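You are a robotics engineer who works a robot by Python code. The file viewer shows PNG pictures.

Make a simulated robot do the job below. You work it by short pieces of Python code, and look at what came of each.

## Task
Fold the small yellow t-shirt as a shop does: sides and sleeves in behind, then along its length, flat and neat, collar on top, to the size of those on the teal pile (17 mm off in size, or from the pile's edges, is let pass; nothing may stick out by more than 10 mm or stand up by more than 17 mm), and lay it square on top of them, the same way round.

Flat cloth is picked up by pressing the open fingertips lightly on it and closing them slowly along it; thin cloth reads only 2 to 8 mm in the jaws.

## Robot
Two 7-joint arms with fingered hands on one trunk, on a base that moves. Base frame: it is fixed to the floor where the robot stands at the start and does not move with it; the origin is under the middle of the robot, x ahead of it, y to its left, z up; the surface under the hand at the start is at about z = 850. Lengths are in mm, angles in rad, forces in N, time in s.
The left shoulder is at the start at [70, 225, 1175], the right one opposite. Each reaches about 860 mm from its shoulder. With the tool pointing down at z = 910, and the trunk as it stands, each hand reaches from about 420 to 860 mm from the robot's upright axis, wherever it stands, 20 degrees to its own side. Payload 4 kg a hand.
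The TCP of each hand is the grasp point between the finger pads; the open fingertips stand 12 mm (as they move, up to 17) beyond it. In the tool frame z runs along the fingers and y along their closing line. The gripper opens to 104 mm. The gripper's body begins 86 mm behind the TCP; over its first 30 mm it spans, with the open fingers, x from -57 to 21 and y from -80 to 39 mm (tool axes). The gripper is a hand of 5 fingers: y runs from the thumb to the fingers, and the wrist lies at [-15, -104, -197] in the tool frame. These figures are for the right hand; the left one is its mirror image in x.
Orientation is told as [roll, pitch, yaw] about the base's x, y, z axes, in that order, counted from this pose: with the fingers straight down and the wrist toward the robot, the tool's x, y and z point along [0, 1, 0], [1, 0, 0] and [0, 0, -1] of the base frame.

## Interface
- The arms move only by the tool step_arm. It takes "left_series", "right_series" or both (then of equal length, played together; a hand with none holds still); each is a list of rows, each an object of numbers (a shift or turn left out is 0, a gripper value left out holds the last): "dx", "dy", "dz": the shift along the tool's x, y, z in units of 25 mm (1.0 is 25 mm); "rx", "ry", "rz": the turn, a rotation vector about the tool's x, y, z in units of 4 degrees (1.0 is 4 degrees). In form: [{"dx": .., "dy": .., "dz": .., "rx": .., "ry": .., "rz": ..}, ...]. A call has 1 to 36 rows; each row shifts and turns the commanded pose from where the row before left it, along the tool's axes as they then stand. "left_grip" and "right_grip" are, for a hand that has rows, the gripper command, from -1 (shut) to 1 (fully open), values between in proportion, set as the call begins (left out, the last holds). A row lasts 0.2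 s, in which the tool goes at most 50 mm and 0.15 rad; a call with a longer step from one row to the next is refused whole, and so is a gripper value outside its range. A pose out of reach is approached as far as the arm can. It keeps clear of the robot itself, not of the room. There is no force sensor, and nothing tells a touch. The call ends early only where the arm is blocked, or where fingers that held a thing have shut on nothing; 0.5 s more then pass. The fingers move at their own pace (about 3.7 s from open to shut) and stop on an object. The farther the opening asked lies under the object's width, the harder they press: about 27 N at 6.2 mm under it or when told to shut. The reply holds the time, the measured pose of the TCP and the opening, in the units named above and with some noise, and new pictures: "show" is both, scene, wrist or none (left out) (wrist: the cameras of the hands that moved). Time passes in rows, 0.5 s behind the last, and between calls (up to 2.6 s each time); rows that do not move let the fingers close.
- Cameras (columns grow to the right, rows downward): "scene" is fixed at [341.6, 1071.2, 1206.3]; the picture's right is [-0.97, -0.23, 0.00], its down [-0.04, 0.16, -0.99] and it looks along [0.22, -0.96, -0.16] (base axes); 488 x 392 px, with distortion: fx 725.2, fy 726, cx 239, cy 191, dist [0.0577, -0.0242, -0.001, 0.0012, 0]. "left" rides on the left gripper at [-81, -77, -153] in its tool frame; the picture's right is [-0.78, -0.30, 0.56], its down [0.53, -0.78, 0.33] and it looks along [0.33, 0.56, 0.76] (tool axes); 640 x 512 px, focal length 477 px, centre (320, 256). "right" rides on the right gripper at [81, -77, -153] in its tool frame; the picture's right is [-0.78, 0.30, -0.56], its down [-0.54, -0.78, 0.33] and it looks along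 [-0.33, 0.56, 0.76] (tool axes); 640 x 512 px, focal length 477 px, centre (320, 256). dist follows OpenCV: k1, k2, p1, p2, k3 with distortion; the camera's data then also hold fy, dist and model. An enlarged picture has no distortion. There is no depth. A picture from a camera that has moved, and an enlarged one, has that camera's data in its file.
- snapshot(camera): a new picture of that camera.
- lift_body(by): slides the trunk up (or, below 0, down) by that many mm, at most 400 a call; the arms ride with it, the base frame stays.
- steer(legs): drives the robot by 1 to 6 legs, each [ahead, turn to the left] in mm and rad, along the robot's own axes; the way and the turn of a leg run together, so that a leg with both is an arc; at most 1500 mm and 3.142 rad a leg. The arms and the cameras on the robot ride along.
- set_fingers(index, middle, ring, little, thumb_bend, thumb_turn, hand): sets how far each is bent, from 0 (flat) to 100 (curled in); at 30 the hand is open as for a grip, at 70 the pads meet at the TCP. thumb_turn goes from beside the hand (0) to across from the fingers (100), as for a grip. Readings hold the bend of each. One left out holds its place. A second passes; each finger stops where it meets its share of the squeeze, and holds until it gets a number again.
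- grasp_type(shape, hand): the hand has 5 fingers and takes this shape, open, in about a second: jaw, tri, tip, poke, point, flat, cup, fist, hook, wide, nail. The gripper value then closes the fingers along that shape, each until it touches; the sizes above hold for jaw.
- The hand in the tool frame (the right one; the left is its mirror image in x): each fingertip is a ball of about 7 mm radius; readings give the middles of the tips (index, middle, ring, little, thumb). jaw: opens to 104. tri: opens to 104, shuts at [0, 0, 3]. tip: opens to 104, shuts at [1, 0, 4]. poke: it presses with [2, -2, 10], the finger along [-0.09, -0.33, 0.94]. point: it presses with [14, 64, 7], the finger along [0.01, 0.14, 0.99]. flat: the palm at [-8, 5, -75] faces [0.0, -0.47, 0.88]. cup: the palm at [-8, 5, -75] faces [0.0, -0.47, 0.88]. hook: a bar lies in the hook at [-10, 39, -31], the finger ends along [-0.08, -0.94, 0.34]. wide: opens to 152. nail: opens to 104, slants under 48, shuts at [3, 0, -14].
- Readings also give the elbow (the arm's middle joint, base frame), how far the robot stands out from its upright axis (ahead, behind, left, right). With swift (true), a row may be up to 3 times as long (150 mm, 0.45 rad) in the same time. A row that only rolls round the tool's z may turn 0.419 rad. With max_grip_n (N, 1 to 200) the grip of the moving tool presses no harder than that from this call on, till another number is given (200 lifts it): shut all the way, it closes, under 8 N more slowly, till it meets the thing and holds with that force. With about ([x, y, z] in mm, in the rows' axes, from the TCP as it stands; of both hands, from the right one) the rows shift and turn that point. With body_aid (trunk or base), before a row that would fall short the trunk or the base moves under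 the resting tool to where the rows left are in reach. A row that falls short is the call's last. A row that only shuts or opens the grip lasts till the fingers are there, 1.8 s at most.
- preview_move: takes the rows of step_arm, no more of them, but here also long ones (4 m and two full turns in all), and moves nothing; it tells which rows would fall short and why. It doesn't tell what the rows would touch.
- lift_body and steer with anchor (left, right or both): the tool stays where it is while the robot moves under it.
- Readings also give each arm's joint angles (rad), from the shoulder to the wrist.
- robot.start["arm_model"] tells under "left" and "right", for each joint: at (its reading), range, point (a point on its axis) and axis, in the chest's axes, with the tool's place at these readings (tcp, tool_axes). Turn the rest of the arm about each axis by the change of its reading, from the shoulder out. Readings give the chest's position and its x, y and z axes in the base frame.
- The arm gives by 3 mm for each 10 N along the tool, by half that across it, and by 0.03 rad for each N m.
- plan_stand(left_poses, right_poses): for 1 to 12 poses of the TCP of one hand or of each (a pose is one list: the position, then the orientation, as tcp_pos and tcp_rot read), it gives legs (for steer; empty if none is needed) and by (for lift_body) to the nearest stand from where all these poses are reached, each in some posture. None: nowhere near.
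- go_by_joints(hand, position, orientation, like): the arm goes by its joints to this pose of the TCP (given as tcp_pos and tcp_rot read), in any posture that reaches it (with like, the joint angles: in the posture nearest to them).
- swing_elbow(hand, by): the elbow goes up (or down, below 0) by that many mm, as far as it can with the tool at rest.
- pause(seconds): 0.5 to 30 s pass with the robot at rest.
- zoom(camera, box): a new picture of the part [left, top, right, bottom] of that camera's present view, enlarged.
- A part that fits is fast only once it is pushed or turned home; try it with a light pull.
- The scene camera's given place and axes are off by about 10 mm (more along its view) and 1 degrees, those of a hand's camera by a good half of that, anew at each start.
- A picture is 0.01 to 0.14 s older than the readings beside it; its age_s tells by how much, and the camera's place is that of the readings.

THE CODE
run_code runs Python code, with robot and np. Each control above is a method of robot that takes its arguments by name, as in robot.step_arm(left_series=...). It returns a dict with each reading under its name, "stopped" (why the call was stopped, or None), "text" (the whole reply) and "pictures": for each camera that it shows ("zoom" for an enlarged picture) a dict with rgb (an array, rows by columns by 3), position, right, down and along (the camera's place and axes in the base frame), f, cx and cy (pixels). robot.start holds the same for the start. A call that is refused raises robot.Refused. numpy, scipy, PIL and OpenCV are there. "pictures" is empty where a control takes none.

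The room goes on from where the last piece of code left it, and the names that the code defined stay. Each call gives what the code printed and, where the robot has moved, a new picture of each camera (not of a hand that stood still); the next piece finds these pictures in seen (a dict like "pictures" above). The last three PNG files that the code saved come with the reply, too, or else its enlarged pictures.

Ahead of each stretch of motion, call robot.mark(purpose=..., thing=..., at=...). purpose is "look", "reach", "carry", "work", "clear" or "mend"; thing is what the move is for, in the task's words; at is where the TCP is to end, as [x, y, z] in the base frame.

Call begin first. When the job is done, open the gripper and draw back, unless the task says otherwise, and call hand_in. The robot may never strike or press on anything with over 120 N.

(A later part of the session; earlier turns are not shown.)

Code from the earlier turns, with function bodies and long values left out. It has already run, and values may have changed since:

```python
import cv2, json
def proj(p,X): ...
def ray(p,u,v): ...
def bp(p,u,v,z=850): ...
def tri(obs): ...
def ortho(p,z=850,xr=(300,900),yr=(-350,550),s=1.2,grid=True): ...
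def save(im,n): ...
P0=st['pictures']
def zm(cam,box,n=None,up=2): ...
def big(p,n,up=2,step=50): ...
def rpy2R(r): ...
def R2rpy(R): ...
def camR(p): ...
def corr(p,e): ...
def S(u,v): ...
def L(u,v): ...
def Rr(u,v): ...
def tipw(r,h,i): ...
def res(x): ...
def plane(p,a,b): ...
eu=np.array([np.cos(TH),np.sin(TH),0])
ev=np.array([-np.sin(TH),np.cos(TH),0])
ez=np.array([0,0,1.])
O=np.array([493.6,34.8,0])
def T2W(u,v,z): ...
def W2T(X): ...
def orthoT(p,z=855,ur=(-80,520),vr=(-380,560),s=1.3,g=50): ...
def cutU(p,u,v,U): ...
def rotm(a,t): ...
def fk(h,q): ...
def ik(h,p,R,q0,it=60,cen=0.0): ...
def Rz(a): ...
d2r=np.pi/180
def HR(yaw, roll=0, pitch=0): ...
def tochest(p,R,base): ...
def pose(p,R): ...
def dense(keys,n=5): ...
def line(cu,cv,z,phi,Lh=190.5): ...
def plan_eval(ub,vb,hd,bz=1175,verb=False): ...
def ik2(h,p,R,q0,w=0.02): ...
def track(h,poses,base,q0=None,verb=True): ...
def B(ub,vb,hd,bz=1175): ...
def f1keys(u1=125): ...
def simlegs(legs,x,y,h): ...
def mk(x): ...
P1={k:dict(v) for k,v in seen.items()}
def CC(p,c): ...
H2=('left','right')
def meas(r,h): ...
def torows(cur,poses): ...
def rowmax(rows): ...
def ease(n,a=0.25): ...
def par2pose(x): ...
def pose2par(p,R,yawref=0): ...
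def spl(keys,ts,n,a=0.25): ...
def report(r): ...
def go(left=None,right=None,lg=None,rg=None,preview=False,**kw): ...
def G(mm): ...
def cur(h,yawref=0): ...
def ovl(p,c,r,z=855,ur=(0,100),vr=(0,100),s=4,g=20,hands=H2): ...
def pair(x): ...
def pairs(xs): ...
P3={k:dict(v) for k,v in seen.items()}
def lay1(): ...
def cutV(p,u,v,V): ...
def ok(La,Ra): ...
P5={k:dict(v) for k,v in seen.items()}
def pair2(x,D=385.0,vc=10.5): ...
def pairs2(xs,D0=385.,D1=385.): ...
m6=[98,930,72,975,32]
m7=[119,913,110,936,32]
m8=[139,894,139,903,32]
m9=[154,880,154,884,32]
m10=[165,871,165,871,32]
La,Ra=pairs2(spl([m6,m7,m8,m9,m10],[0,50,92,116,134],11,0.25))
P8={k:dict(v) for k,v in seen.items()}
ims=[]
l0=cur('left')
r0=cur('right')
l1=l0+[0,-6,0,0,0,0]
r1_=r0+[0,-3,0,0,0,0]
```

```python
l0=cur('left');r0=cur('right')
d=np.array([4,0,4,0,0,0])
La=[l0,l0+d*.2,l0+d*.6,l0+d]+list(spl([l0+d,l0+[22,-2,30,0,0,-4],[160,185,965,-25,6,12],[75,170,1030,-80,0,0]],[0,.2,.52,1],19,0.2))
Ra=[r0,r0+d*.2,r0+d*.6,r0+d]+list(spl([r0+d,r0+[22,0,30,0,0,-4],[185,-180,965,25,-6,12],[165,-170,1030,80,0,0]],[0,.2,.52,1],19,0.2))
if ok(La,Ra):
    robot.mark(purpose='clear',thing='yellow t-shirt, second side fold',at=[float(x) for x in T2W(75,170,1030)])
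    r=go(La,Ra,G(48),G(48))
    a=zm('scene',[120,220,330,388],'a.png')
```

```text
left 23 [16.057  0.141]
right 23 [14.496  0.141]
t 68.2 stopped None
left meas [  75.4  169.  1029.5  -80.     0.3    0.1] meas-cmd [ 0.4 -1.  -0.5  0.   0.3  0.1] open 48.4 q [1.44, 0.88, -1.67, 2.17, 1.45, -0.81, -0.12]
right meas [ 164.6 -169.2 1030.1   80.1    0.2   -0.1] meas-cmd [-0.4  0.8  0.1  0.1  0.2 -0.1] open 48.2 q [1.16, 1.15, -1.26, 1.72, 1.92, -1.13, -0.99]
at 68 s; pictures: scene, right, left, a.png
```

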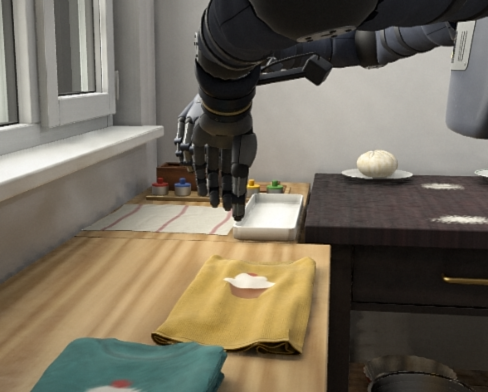

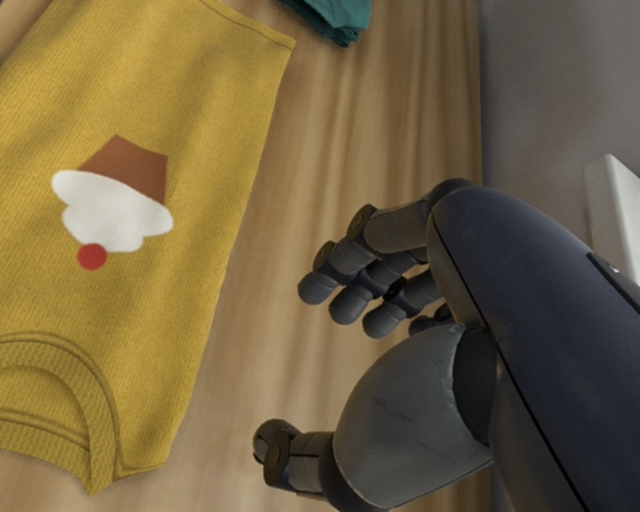

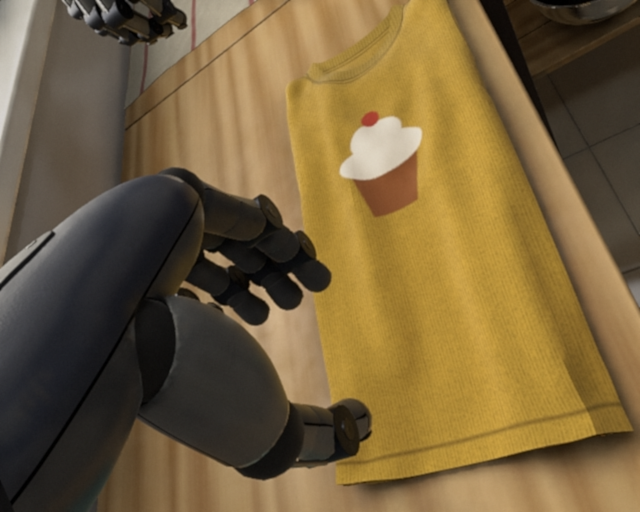

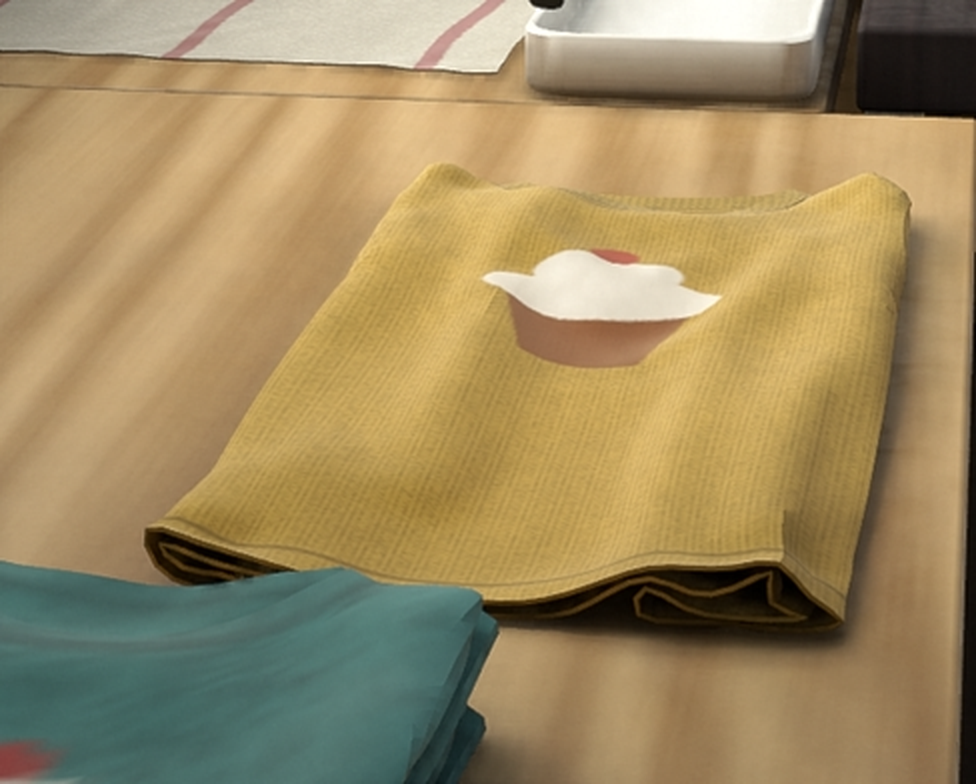

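```python
P9={k:dict(v) for k,v in seen.items()};r9=r
ims=[orthoT(CC(P9[c],c),z=865,ur=(-50,230),vr=(-260,290),s=2.2,g=20) for c in H2]
save(np.vstack(ims),'a.png')
zs=CC(a,'scene');pl=CC(P9['left'],'left');pr=CC(P9['right'],'right')
for n,obs in {'cherry':[(pl,370,119),(pr,92,256)],'cupfar':[(pl,376,215),(pr,167,156),(zs,523/2,352/2)],'cupnear':[(pl,416,203),(pr,117,135),(zs,652/2,354/2)],
 'hemfar':[(pl,337,484),(pr,296,41),(zs,146/2,530/2)],'shfar':[(pl,291,81),(pr,166,465),(zs,440/2,164/2)],'hemnear':[(pl,633,431),(zs,845/2,622/2)],
 'colfar':[(pl,311,62),(pr,92,496)],'shnear':[(pl,437,-2),(zs,872/2,174/2)]}.items():
    X_,e=tri(obs);print(n,W2T(X_).round(1),e)
b=zm('scene',[140,310,320,380],'b.png')
```

```text
cherry [ 84.7 -94.  861.2] [array([-1.5,  1. ]), array([-2.8, -0.5])]
cupfar [104.2   6.9 859.5] [array([-1.4,  0.6]), array([-2.3, -0.6]), array([-0.6,  0. ])]
cupnear [ 65.4   8.3 857.5] [array([-0.1, -5.2]), array([-1.6, -4.5]), array([-6.5,  5.3])]
hemfar [179.3 206.  869.6] [array([ 0.6, -1.5]), array([ 1.2, -0.6]), array([0.3, 1.6])]
shfar [ 165.8 -207.4  864.5] [array([-5.7,  3.6]), array([-12.6,   0.3]), array([ 0.6, -0.7])]
hemnear [-10.  214.1 858. ] [array([ 0.9, -0.2]), array([-0.8, -0.1])]
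colfar [ 136.5 -229.6  853.2] [array([-2.2,  1.4]), array([-5.6,  0.1])]
shnear [  -9.3 -162.9  878.4] [array([-5.6,  4.3]), array([ 7.9, -0.1])]
at 68 s; pictures: a.png, b.png
```

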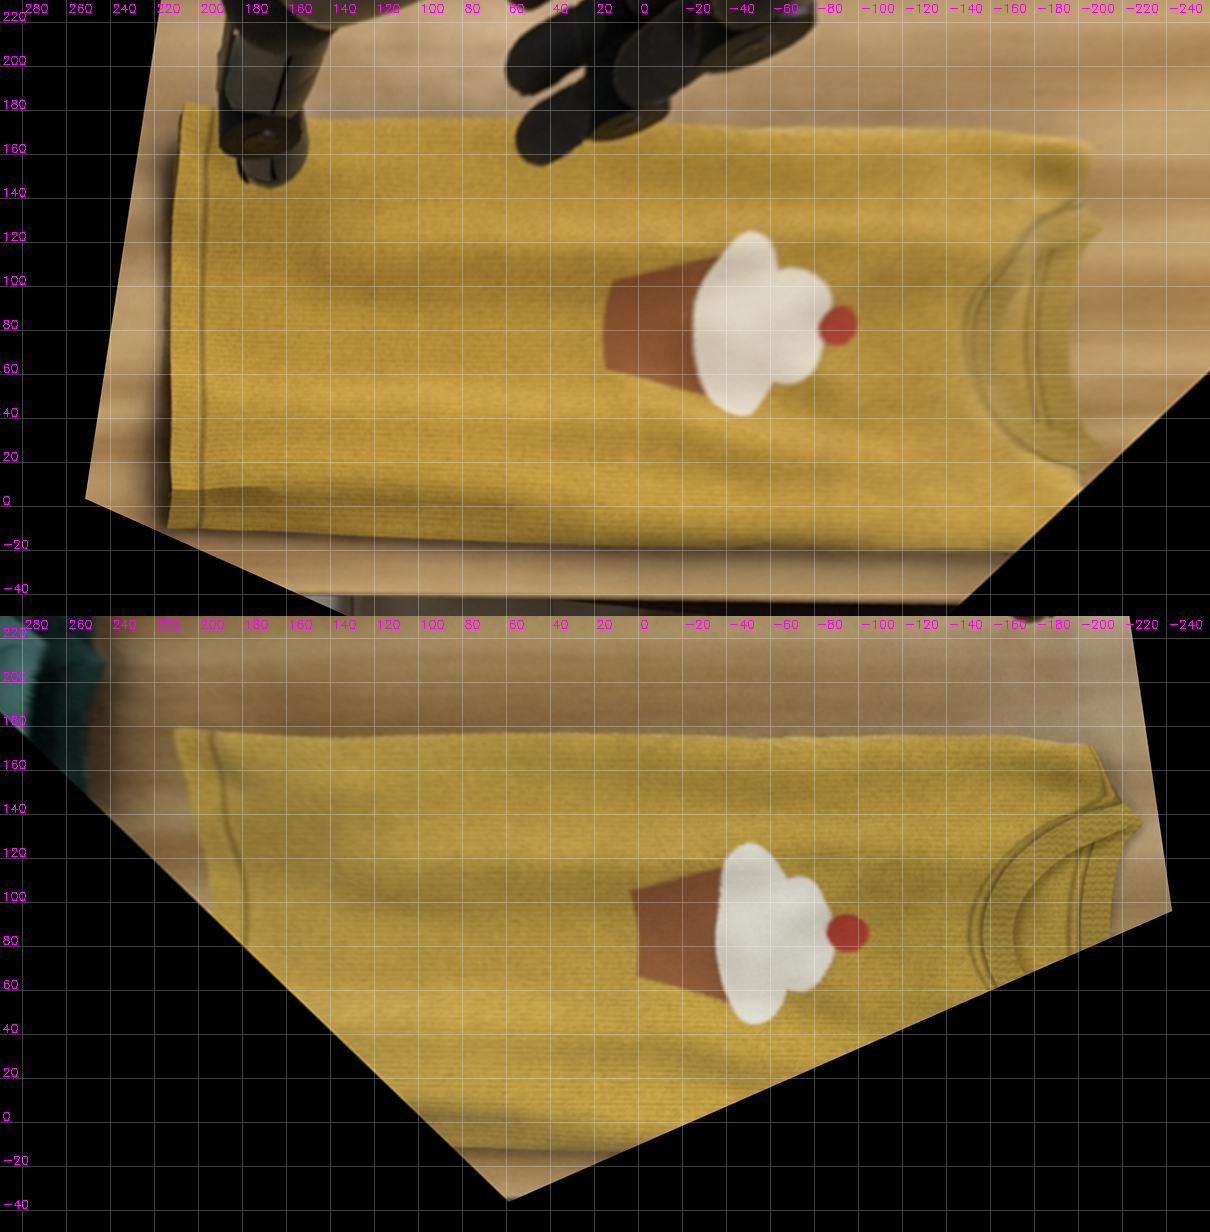

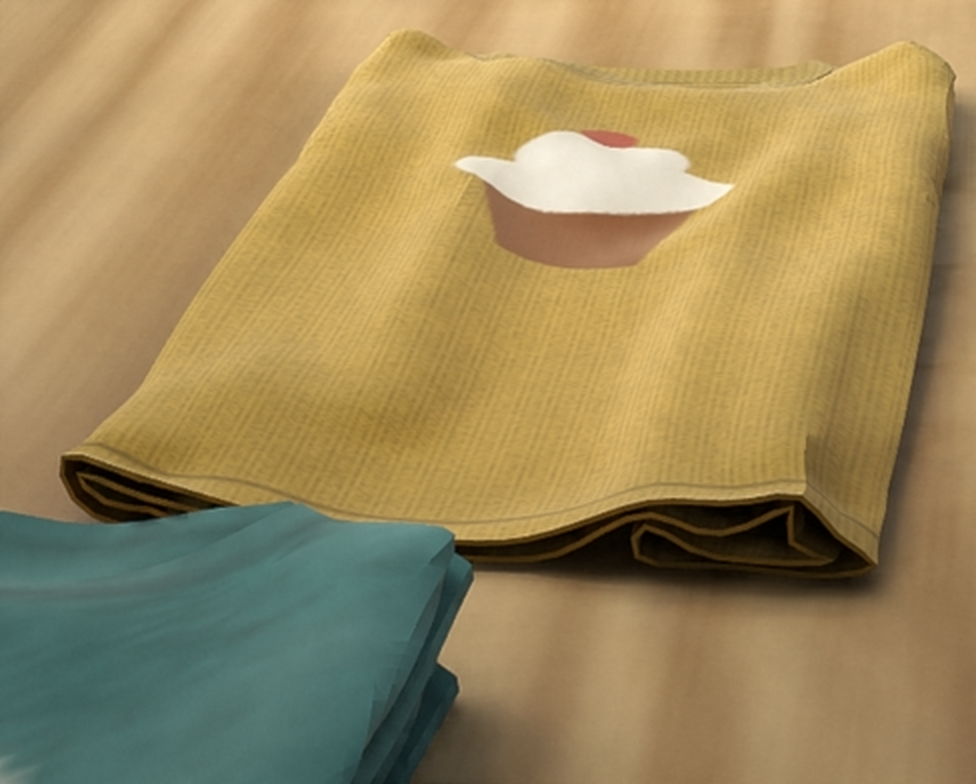

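```python
l0=cur('left',-90);r0=cur('right',90)
lt=np.array([4,-6.5,868,-90,0,-0.5]);rt=np.array([152,-7,868,90,0,-1.])
La=spl([l0,[15,15,935,-89,0,0],lt+[0,1,22,0,0,0],lt],[0,.66,.86,1],14,0.2)
Ra=spl([r0,[154,-28,935,89,0,0],rt+[0,-1,22,0,0,0],rt],[0,.66,.86,1],14,0.2)
if ok(La,Ra):
    robot.mark(purpose='reach',thing='middle of the yellow t-shirt, at both edges',at=[float(x) for x in T2W(4,-6.5,865)])
    r=go(La,Ra)
    pl=robot.snapshot(camera='left')['pictures']['left'];pr=robot.snapshot(camera='right')['pictures']['right']
    save(np.hstack([ovl(pl,'left',r,z=858,ur=(-50,120),vr=(-110,60)),ovl(pr,'right',r,z=858,ur=(50,220),vr=(-80,90))]),'a.png')
    for h in H2: print(h,r[h+'_fingertips'],[W2T(tipw(r,h,i)).round(1) for i in range(5)])
    a=zm('scene',[120,220,330,388],'b.png')
```

```text
left 14 [28.695  0.026]
right 14 [25.187  0.026]
t 71.3 stopped None
left meas [  4.6  -6.7 867.4 -90.2  -0.1  -0.3] meas-cmd [ 0.6 -0.2 -0.6 -0.2 -0.1  0.2] open 48.2 q [1.09, 0.28, -1.83, 1.81, 0.93, -0.69, 0.13]
right meas [151.1  -6.1 867.9  89.9   0.3  -1. ] meas-cmd [-0.9  0.9 -0.1 -0.1  0.3  0. ] open 48.2 q [0.97, 0.72, -1.44, 1.56, 1.68, -0.85, -0.98]
left [[-5.9, 30.2, 3.4], [11.1, 31.9, 4.0], [28.0, 30.9, -0.6], [43.5, 34.9, -12.0], [-0.2, -31.6, 2.9]] [array([ -1.4, -36.9, 864.2]), array([ 15.6, -38.7, 863.5]), array([ 32.5, -37.7, 868.1]), array([ 48. , -41.7, 879.5]), array([  4.5,  24.9, 864.3])]
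right [[5.7, 30.8, 4.4], [-10.0, 31.1, 4.2], [-26.8, 33.1, -0.3], [-43.2, 34.3, -12.2], [-0.7, -32.3, 3.8]] [array([145.4,  24.7, 864.1]), array([161.1,  25. , 864.2]), array([178. ,  26.9, 868.6]), array([194.4,  27.8, 880.5]), array([151.7, -38.4, 863.5])]
at 71 s; pictures: scene, right, left, a.png, b.png
```

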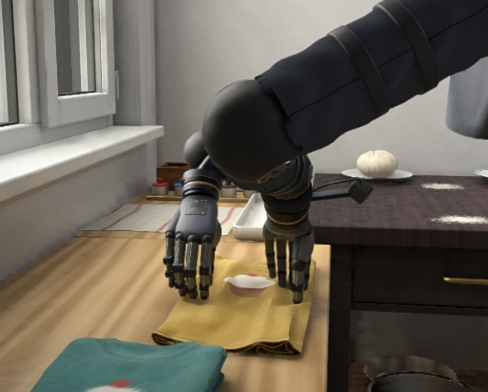

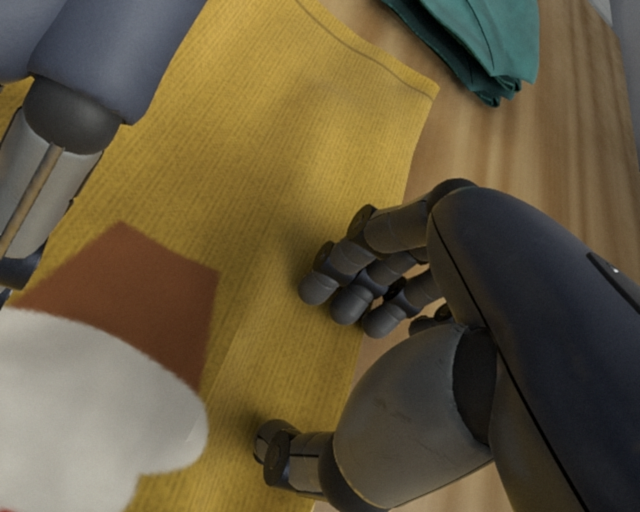

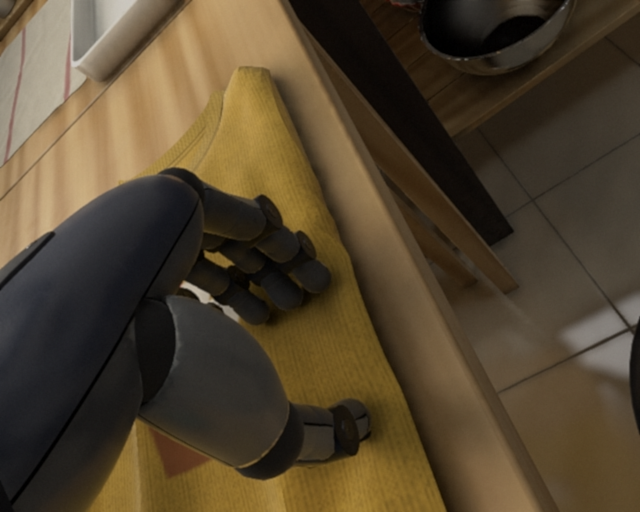

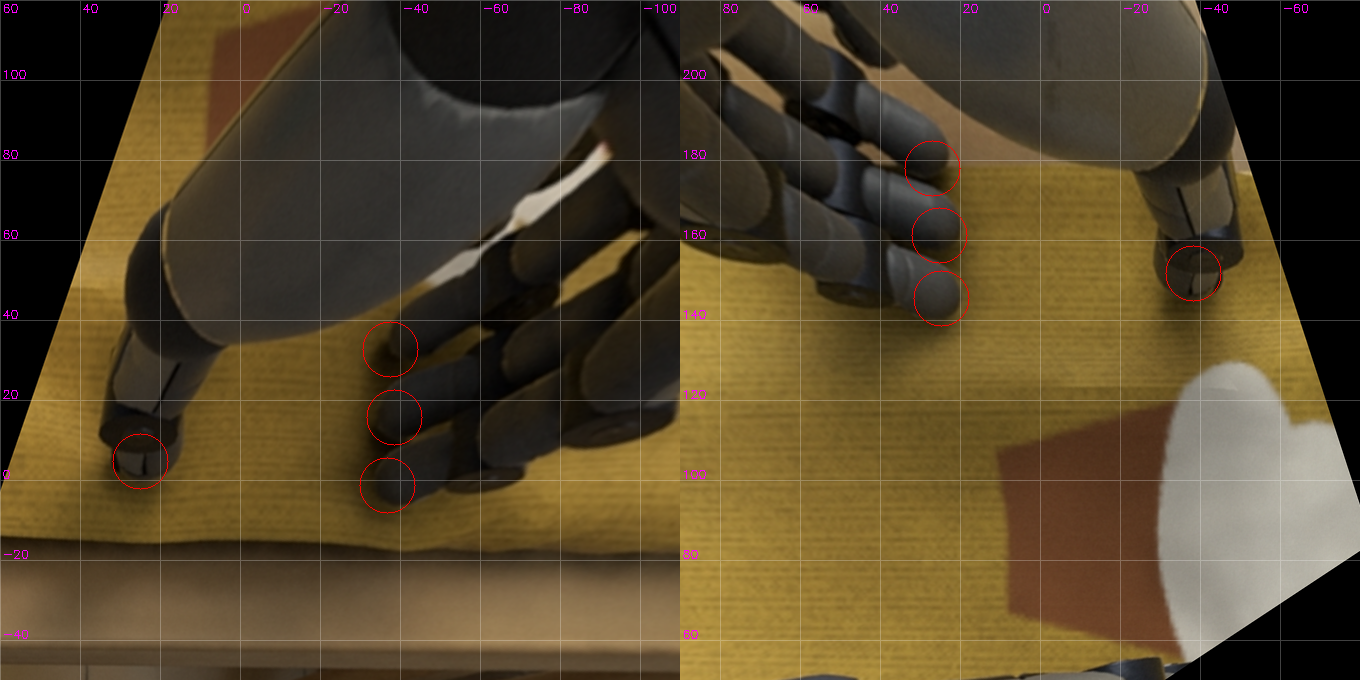

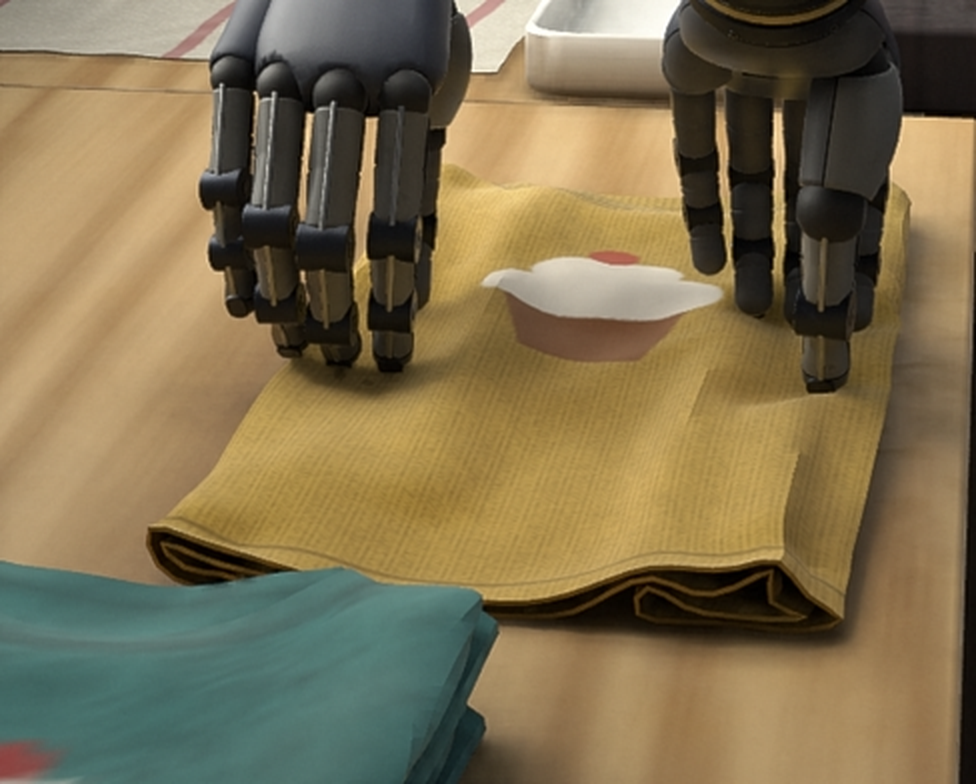

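```python
lp=np.array([4,-5.5,864,-90,0,-0.3]);rp=np.array([153.5,-6,863.5,90,0,-0.5])
r=go([lp+[0,0,2,0,0,0],lp],[rp+[0,0,2,0,0,0],rp])
r=go([lp]*11,[rp]*11,-1,-1)
for h in H2: print(h,r[h+'_bend'],r[h+'_fingertips'],[W2T(tipw(r,h,i)).round(1) for i in (0,1,4)])
a=zm('left',[230,230,480,460]);b=zm('right',[200,240,450,470])
save(np.hstack([a['rgb'],b['rgb']]),'a.png')
a=zm('scene',[120,220,330,388],'b.png')
```

```text
t 72.1 stopped None
left meas [  4.6  -6.4 865.4 -90.2   0.1  -0.5] meas-cmd [ 0.6 -0.9  1.4 -0.2  0.1 -0.2] open 48.2 q [1.08, 0.29, -1.83, 1.81, 0.92, -0.68, 0.13]
right meas [152.7  -5.4 865.2  89.9   0.2  -0.5] meas-cmd [-0.8  0.6  1.7 -0.1  0.2 -0. ] open 48.2 q [0.97, 0.71, -1.44, 1.55, 1.67, -0.85, -0.98]
t 76.7 stopped None
left meas [  4.   -5.9 866.1 -90.2   0.   -0.4] meas-cmd [ 0.  -0.4  2.1 -0.2  0.  -0.1] open 0.0 q [1.08, 0.29, -1.83, 1.81, 0.93, -0.68, 0.13]
right meas [152.8  -4.4 866.2  89.9   0.1  -0.6] meas-cmd [-0.7  1.6  2.7 -0.1  0.1 -0.1] open 0.0 q [0.97, 0.71, -1.44, 1.55, 1.67, -0.85, -0.97]
left [68.0, 70.0, 71.0, 72.0, 68.0, 100.0] [[-6.0, 4.3, 4.4], [10.9, 4.6, 5.3], [28.0, 0.8, 1.1], [43.5, 0.9, -11.5], [0.4, -13.8, 3.7]] [array([ -2. , -10.3, 861.7]), array([ 14.9, -10.6, 860.8]), array([  4.5,   7.8, 862.3])]
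right [69.0, 70.0, 72.0, 72.0, 67.0, 100.0] [[8.5, 4.3, 3.6], [-7.4, 3.9, 4.2], [-26.8, 0.5, 1.2], [-42.7, 2.2, -11.4], [1.6, -12.0, 3.0]] [array([144.3,  -0.1, 862.7]), array([160.2,  -0.5, 862. ]), array([151.1, -16.4, 863.1])]
at 77 s; pictures: scene, right, left, a.png, b.png
```

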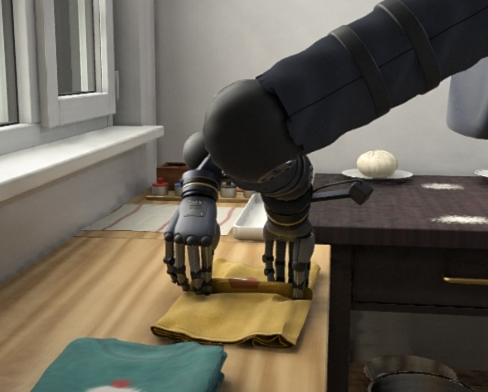

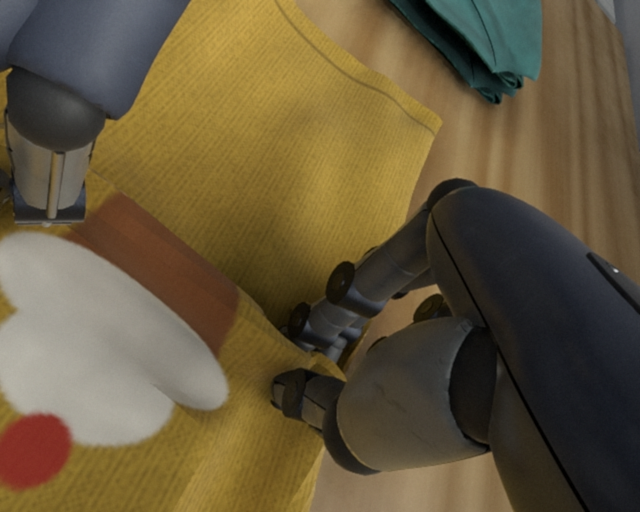

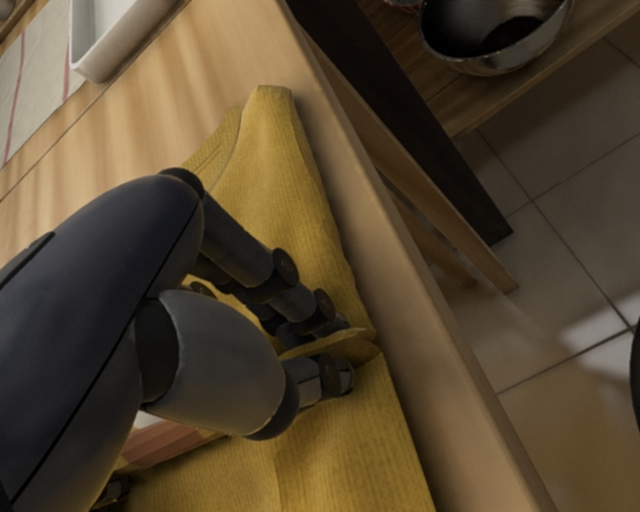

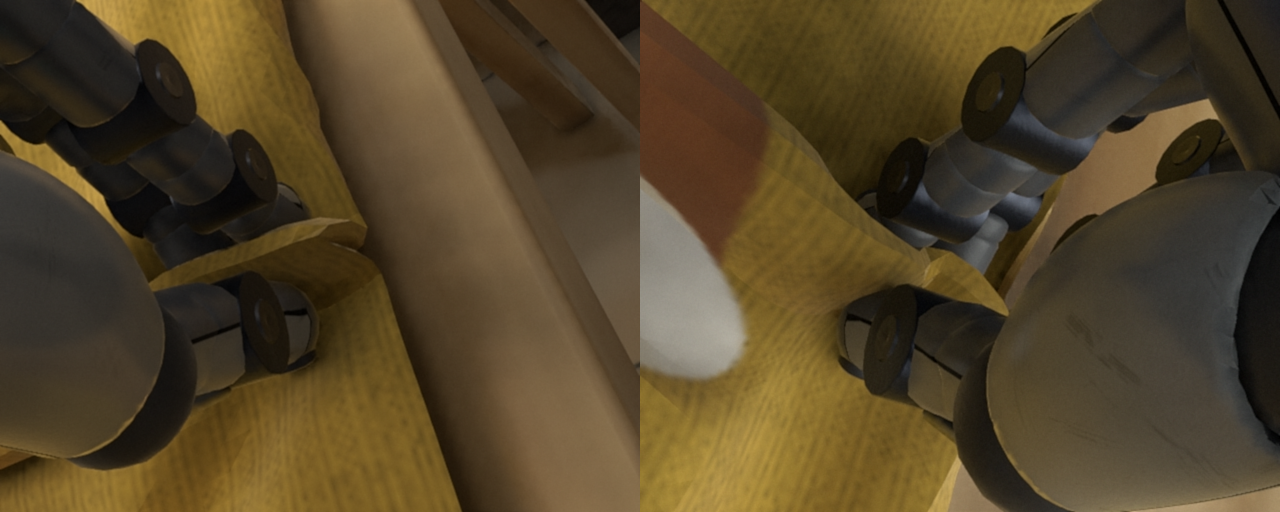

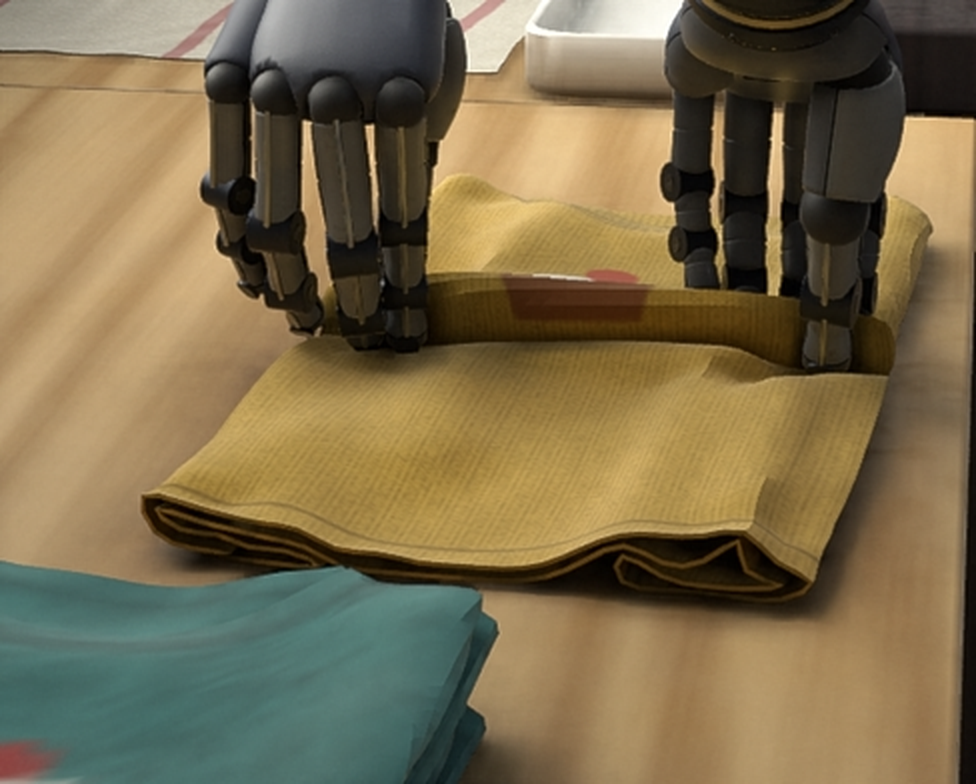

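```python
def pair3(x):
    cu,cv,z,phi,pl,pr,D=x
    Q=Rz(phi*d2r)[:2,:2];a=Q@np.array([-D/2,-0.5]);b=Q@np.array([D/2,0.5])
    return np.array([cu+a[0],cv+a[1],z,-90+phi,0,pl]),np.array([cu+b[0],cv+b[1],z,90+phi,0,pr])
def pairs3(xs):
    a=[pair3(x) for x in xs];return [i[0] for i in a],[i[1] for i in a]
n0=[78.75,-5.75,864,0,-0.3,-0.5,149.5];n1=[79,-30,905,0,0,0,151];n2=[82,-100,1000,0,0,0,151];n3=[90,-125,1070,0,0,0,151];n4=[100,-110,1115,0,0,0,151]
La,Ra=pairs3(spl([n0,n1,n2,n3,n4],[0,48,166,240,290],17,0.25))
if ok(La,Ra):
    robot.mark(purpose='work',thing='fold the yellow t-shirt along its length, hem half behind',at=[float(x) for x in T2W(25,-110,1115)])
    r=go(La,Ra)
    for h in H2: print(h,r[h+'_bend'],r[h+'_fingertips'])
    a=zm('scene',[140,90,380,330],'a.png')
```

```text
left 17 [23.964  0.002]
right 17 [23.964  0.003]
t 81.8 stopped None
left meas [  25.  -111.5 1113.4  -90.2   -0.2    0.3] meas-cmd [ 0.5 -1.  -1.6 -0.2 -0.2  0.3] open 0.0 q [1.53, -0.01, -1.5, 1.74, 1.42, -1.01, 0.21]
right meas [ 175.2 -109.7 1114.5   89.8    0.2   -0.1] meas-cmd [-0.3 -0.2 -0.5 -0.2  0.2 -0.1] open 0.0 q [1.35, 0.99, -1.23, 1.7, 1.97, -1.33, -0.91]
left [68.0, 70.0, 71.0, 72.0, 68.0, 100.0] [[-6.3, 4.3, 5.6], [10.9, 4.6, 5.3], [28.0, 0.8, 1.1], [43.5, 0.9, -11.5], [1.1, -13.3, 4.7]]
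right [69.0, 70.0, 72.0, 72.0, 67.0, 100.0] [[8.5, 4.3, 3.6], [-7.4, 3.9, 4.2], [-26.8, 0.5, 1.2], [-42.7, 2.2, -11.4], [1.6, -12.0, 3.0]]
at 82 s; pictures: scene, right, left, a.png
```

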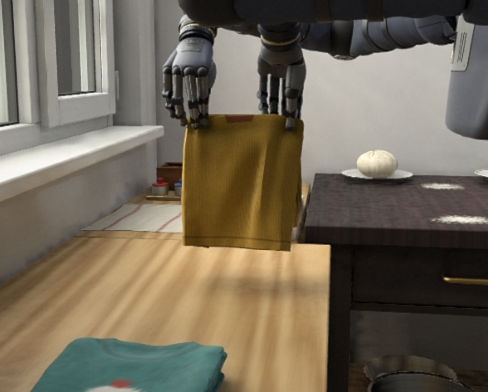

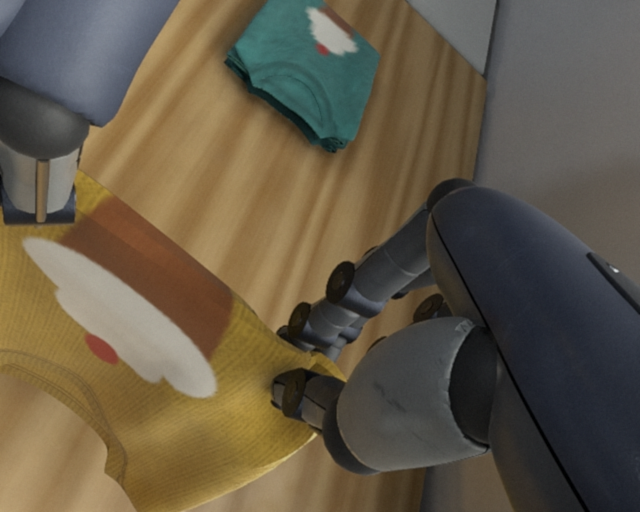

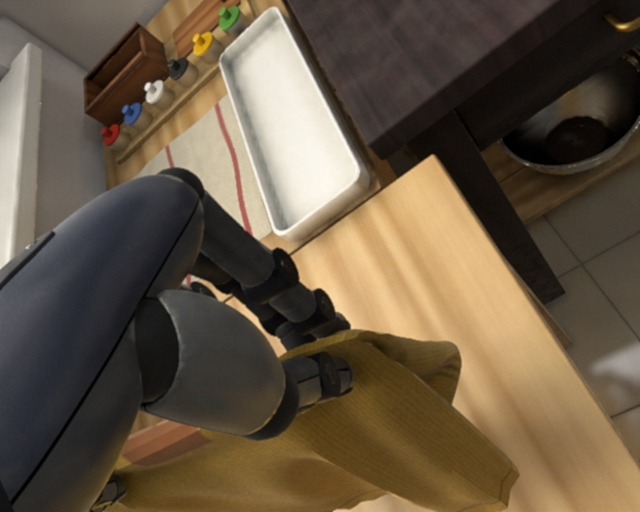

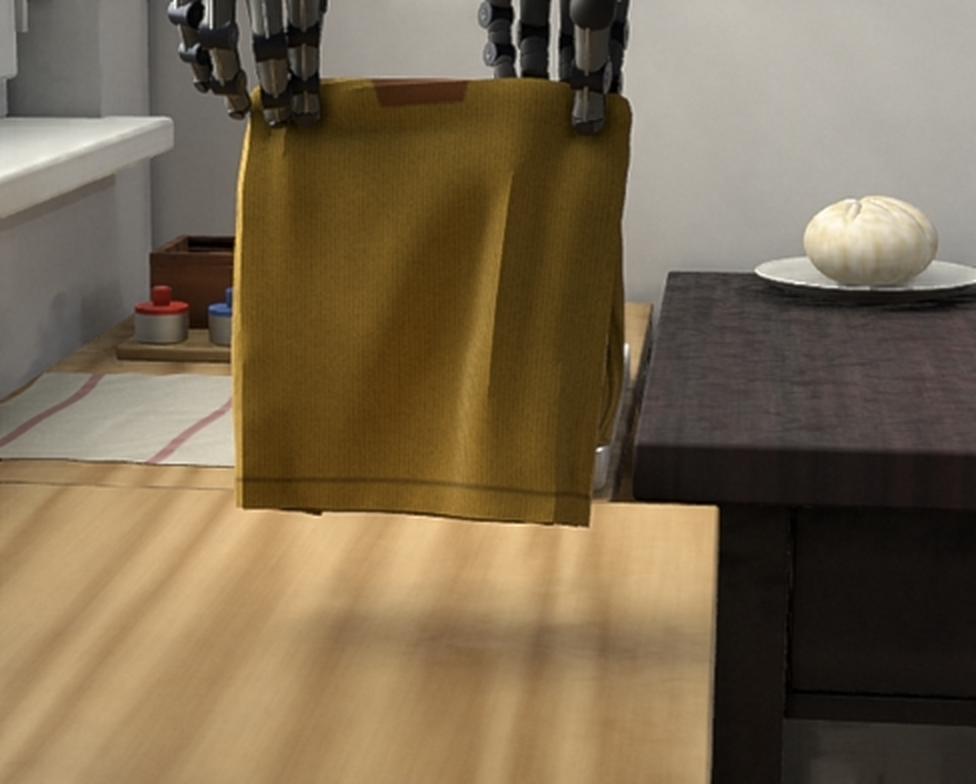

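```python
P10={k:dict(v) for k,v in seen.items()}
a=zm('right',[200,0,500,240],'a.png')
ims=[orthoT(CC(P[c],c),z=882,ur=(40,290),vr=(230,500),s=2.2,g=20) for P,c in ((P0,'left'),(P1,'left'),(P3,'left'))]+[orthoT(CC(a,'right'),z=882,ur=(40,290),vr=(230,500),s=2.2,g=20)]
save(np.vstack([np.hstack(ims[:2]),np.hstack(ims[2:])]),'b.png')
save(np.hstack([orthoT(CC(P0['left'],'left'),z=852,ur=(-60,500),vr=(400,900),s=1.2),orthoT(CC(P1['left'],'left'),z=852,ur=(-60,500),vr=(400,900),s=1.2)]),'c.png')
```

```text
at 84 s; pictures: a.png, b.png, c.png
```

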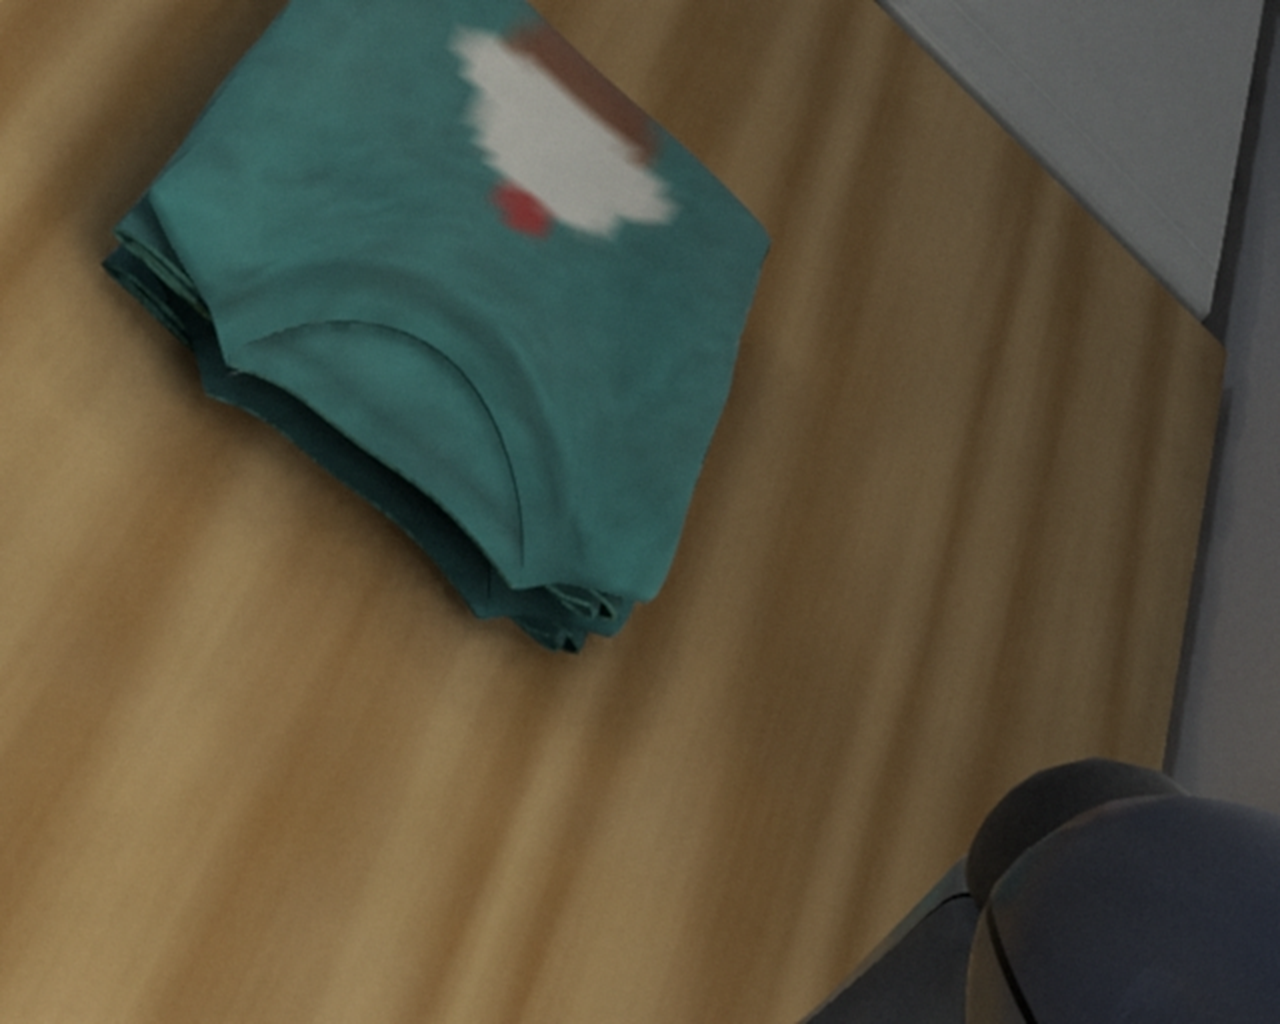

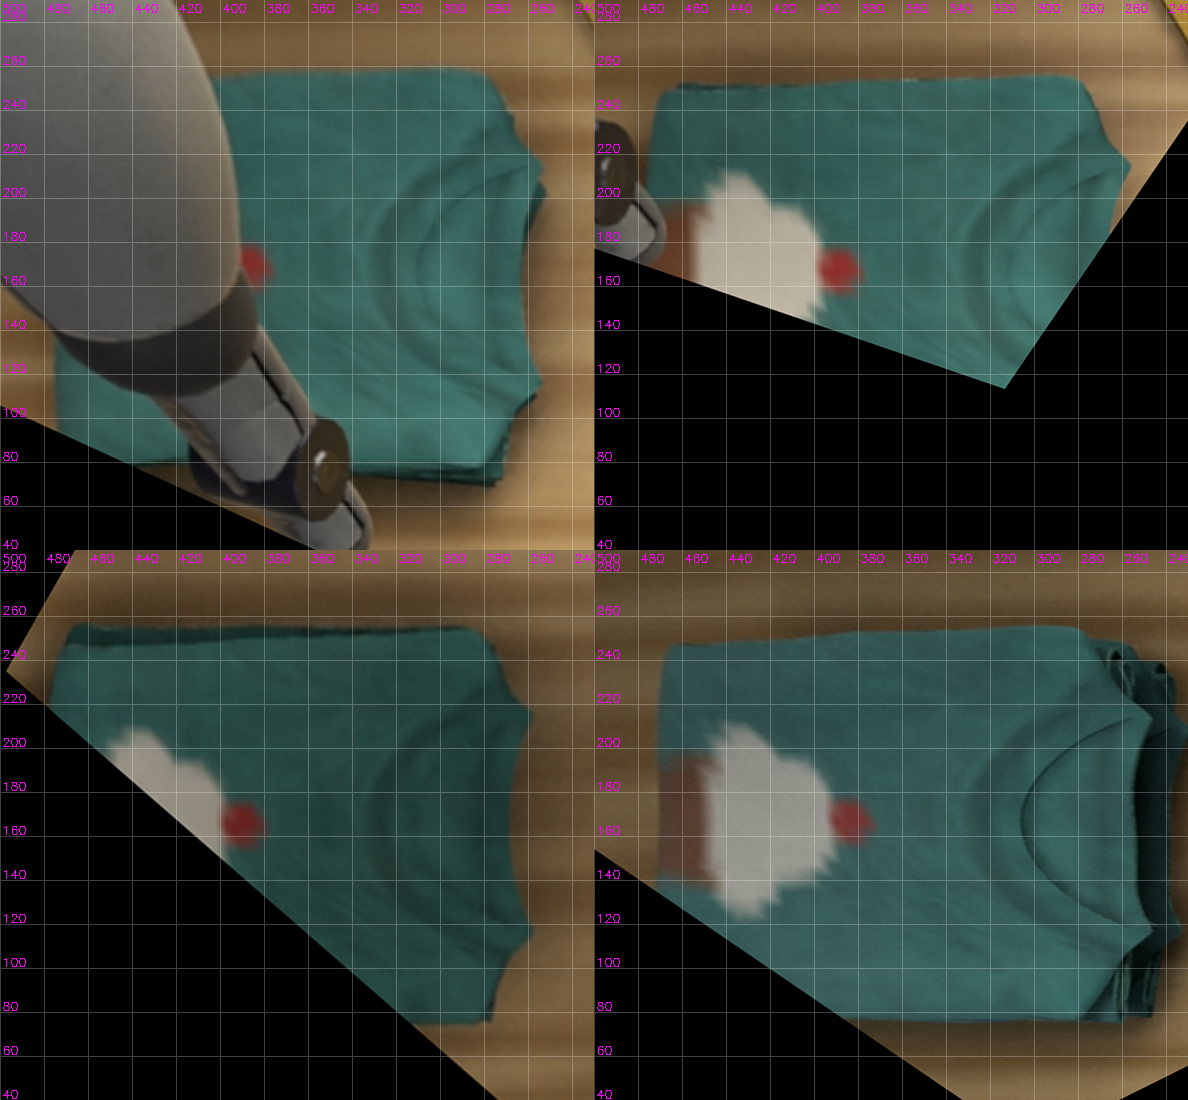

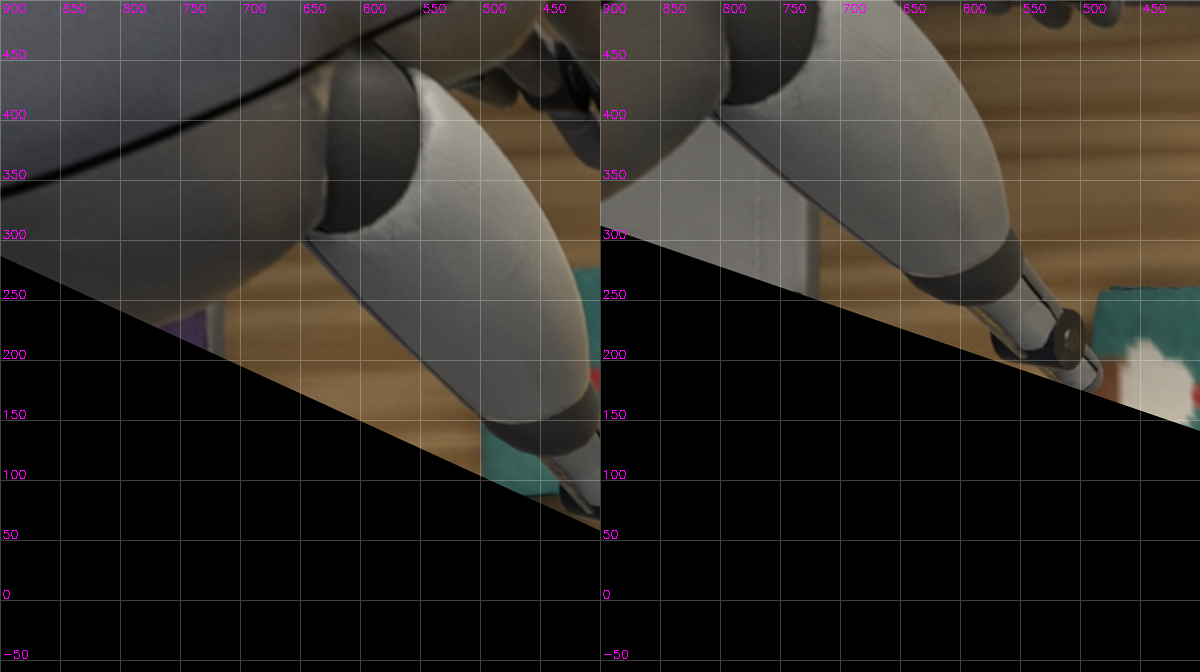

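```python
def orthoV(p,V,ur,zr,s=3,g=20):
    W=int((ur[1]-ur[0])*s);H=int((zr[1]-zr[0])*s)
    uu,zz=np.meshgrid(ur[1]-np.arange(W)/s,zr[1]-np.arange(H)/s)
    uv=proj(p,O+uu.reshape(-1,1)*eu+V*ev+zz.reshape(-1,1)*ez).reshape(H,W,2).astype(np.float32)
    im=cv2.remap(np.ascontiguousarray(p['rgb']),uv[...,0],uv[...,1],cv2.INTER_CUBIC);o=im.copy()
    for z in range(int(np.ceil(zr[0]/g))*g,int(zr[1])+1,g):
        k=int(round((zr[1]-z)*s));cv2.line(o,(0,k),(W,k),(255,255,255),1)
        for q in (im,o):cv2.putText(q,str(z),(2,k-2),0,0.4,(255,0,255),1)
    for u in range(int(np.ceil(ur[0]/g))*g,int(ur[1])+1,g):
        c=int(round((ur[1]-u)*s));cv2.line(o,(c,0),(c,H),(255,255,255),1)
        for q in (im,o):cv2.putText(q,str(u),(c+2,12),0,0.4,(255,0,255),1)
    return cv2.addWeighted(im,0.75,o,0.25,0)
zs=CC(zm('scene',[150,90,350,270]),'scene')
save(orthoV(zs,-100,(-40,240),(870,1160),3.4),'a.png')
pr=CC(P10['right'],'right');pl=CC(P10['left'],'left')
for z in (885,900,915): print(z,'collar tip far',W2T(bp(pr,105,475,z)).round(),'near shoulder',W2T(bp(pl,457,347,z+20)).round(),'hem near',W2T(bp(pl,517,475,z+10)).round())
b=zm('left',[330,300,590,510],'b.png',1)
```

```text
885 collar tip far [ 172. -158.  885.] near shoulder [  21. -153.  905.] hem near [ 28. -58. 895.]
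900 collar tip far [ 169. -159.  900.] near shoulder [  18. -148.  920.] hem near [ 25. -57. 910.]
915 collar tip far [ 166. -160.  915.] near shoulder [  15. -143.  935.] hem near [ 21. -56. 925.]
at 84 s; pictures: a.png, b.png
```

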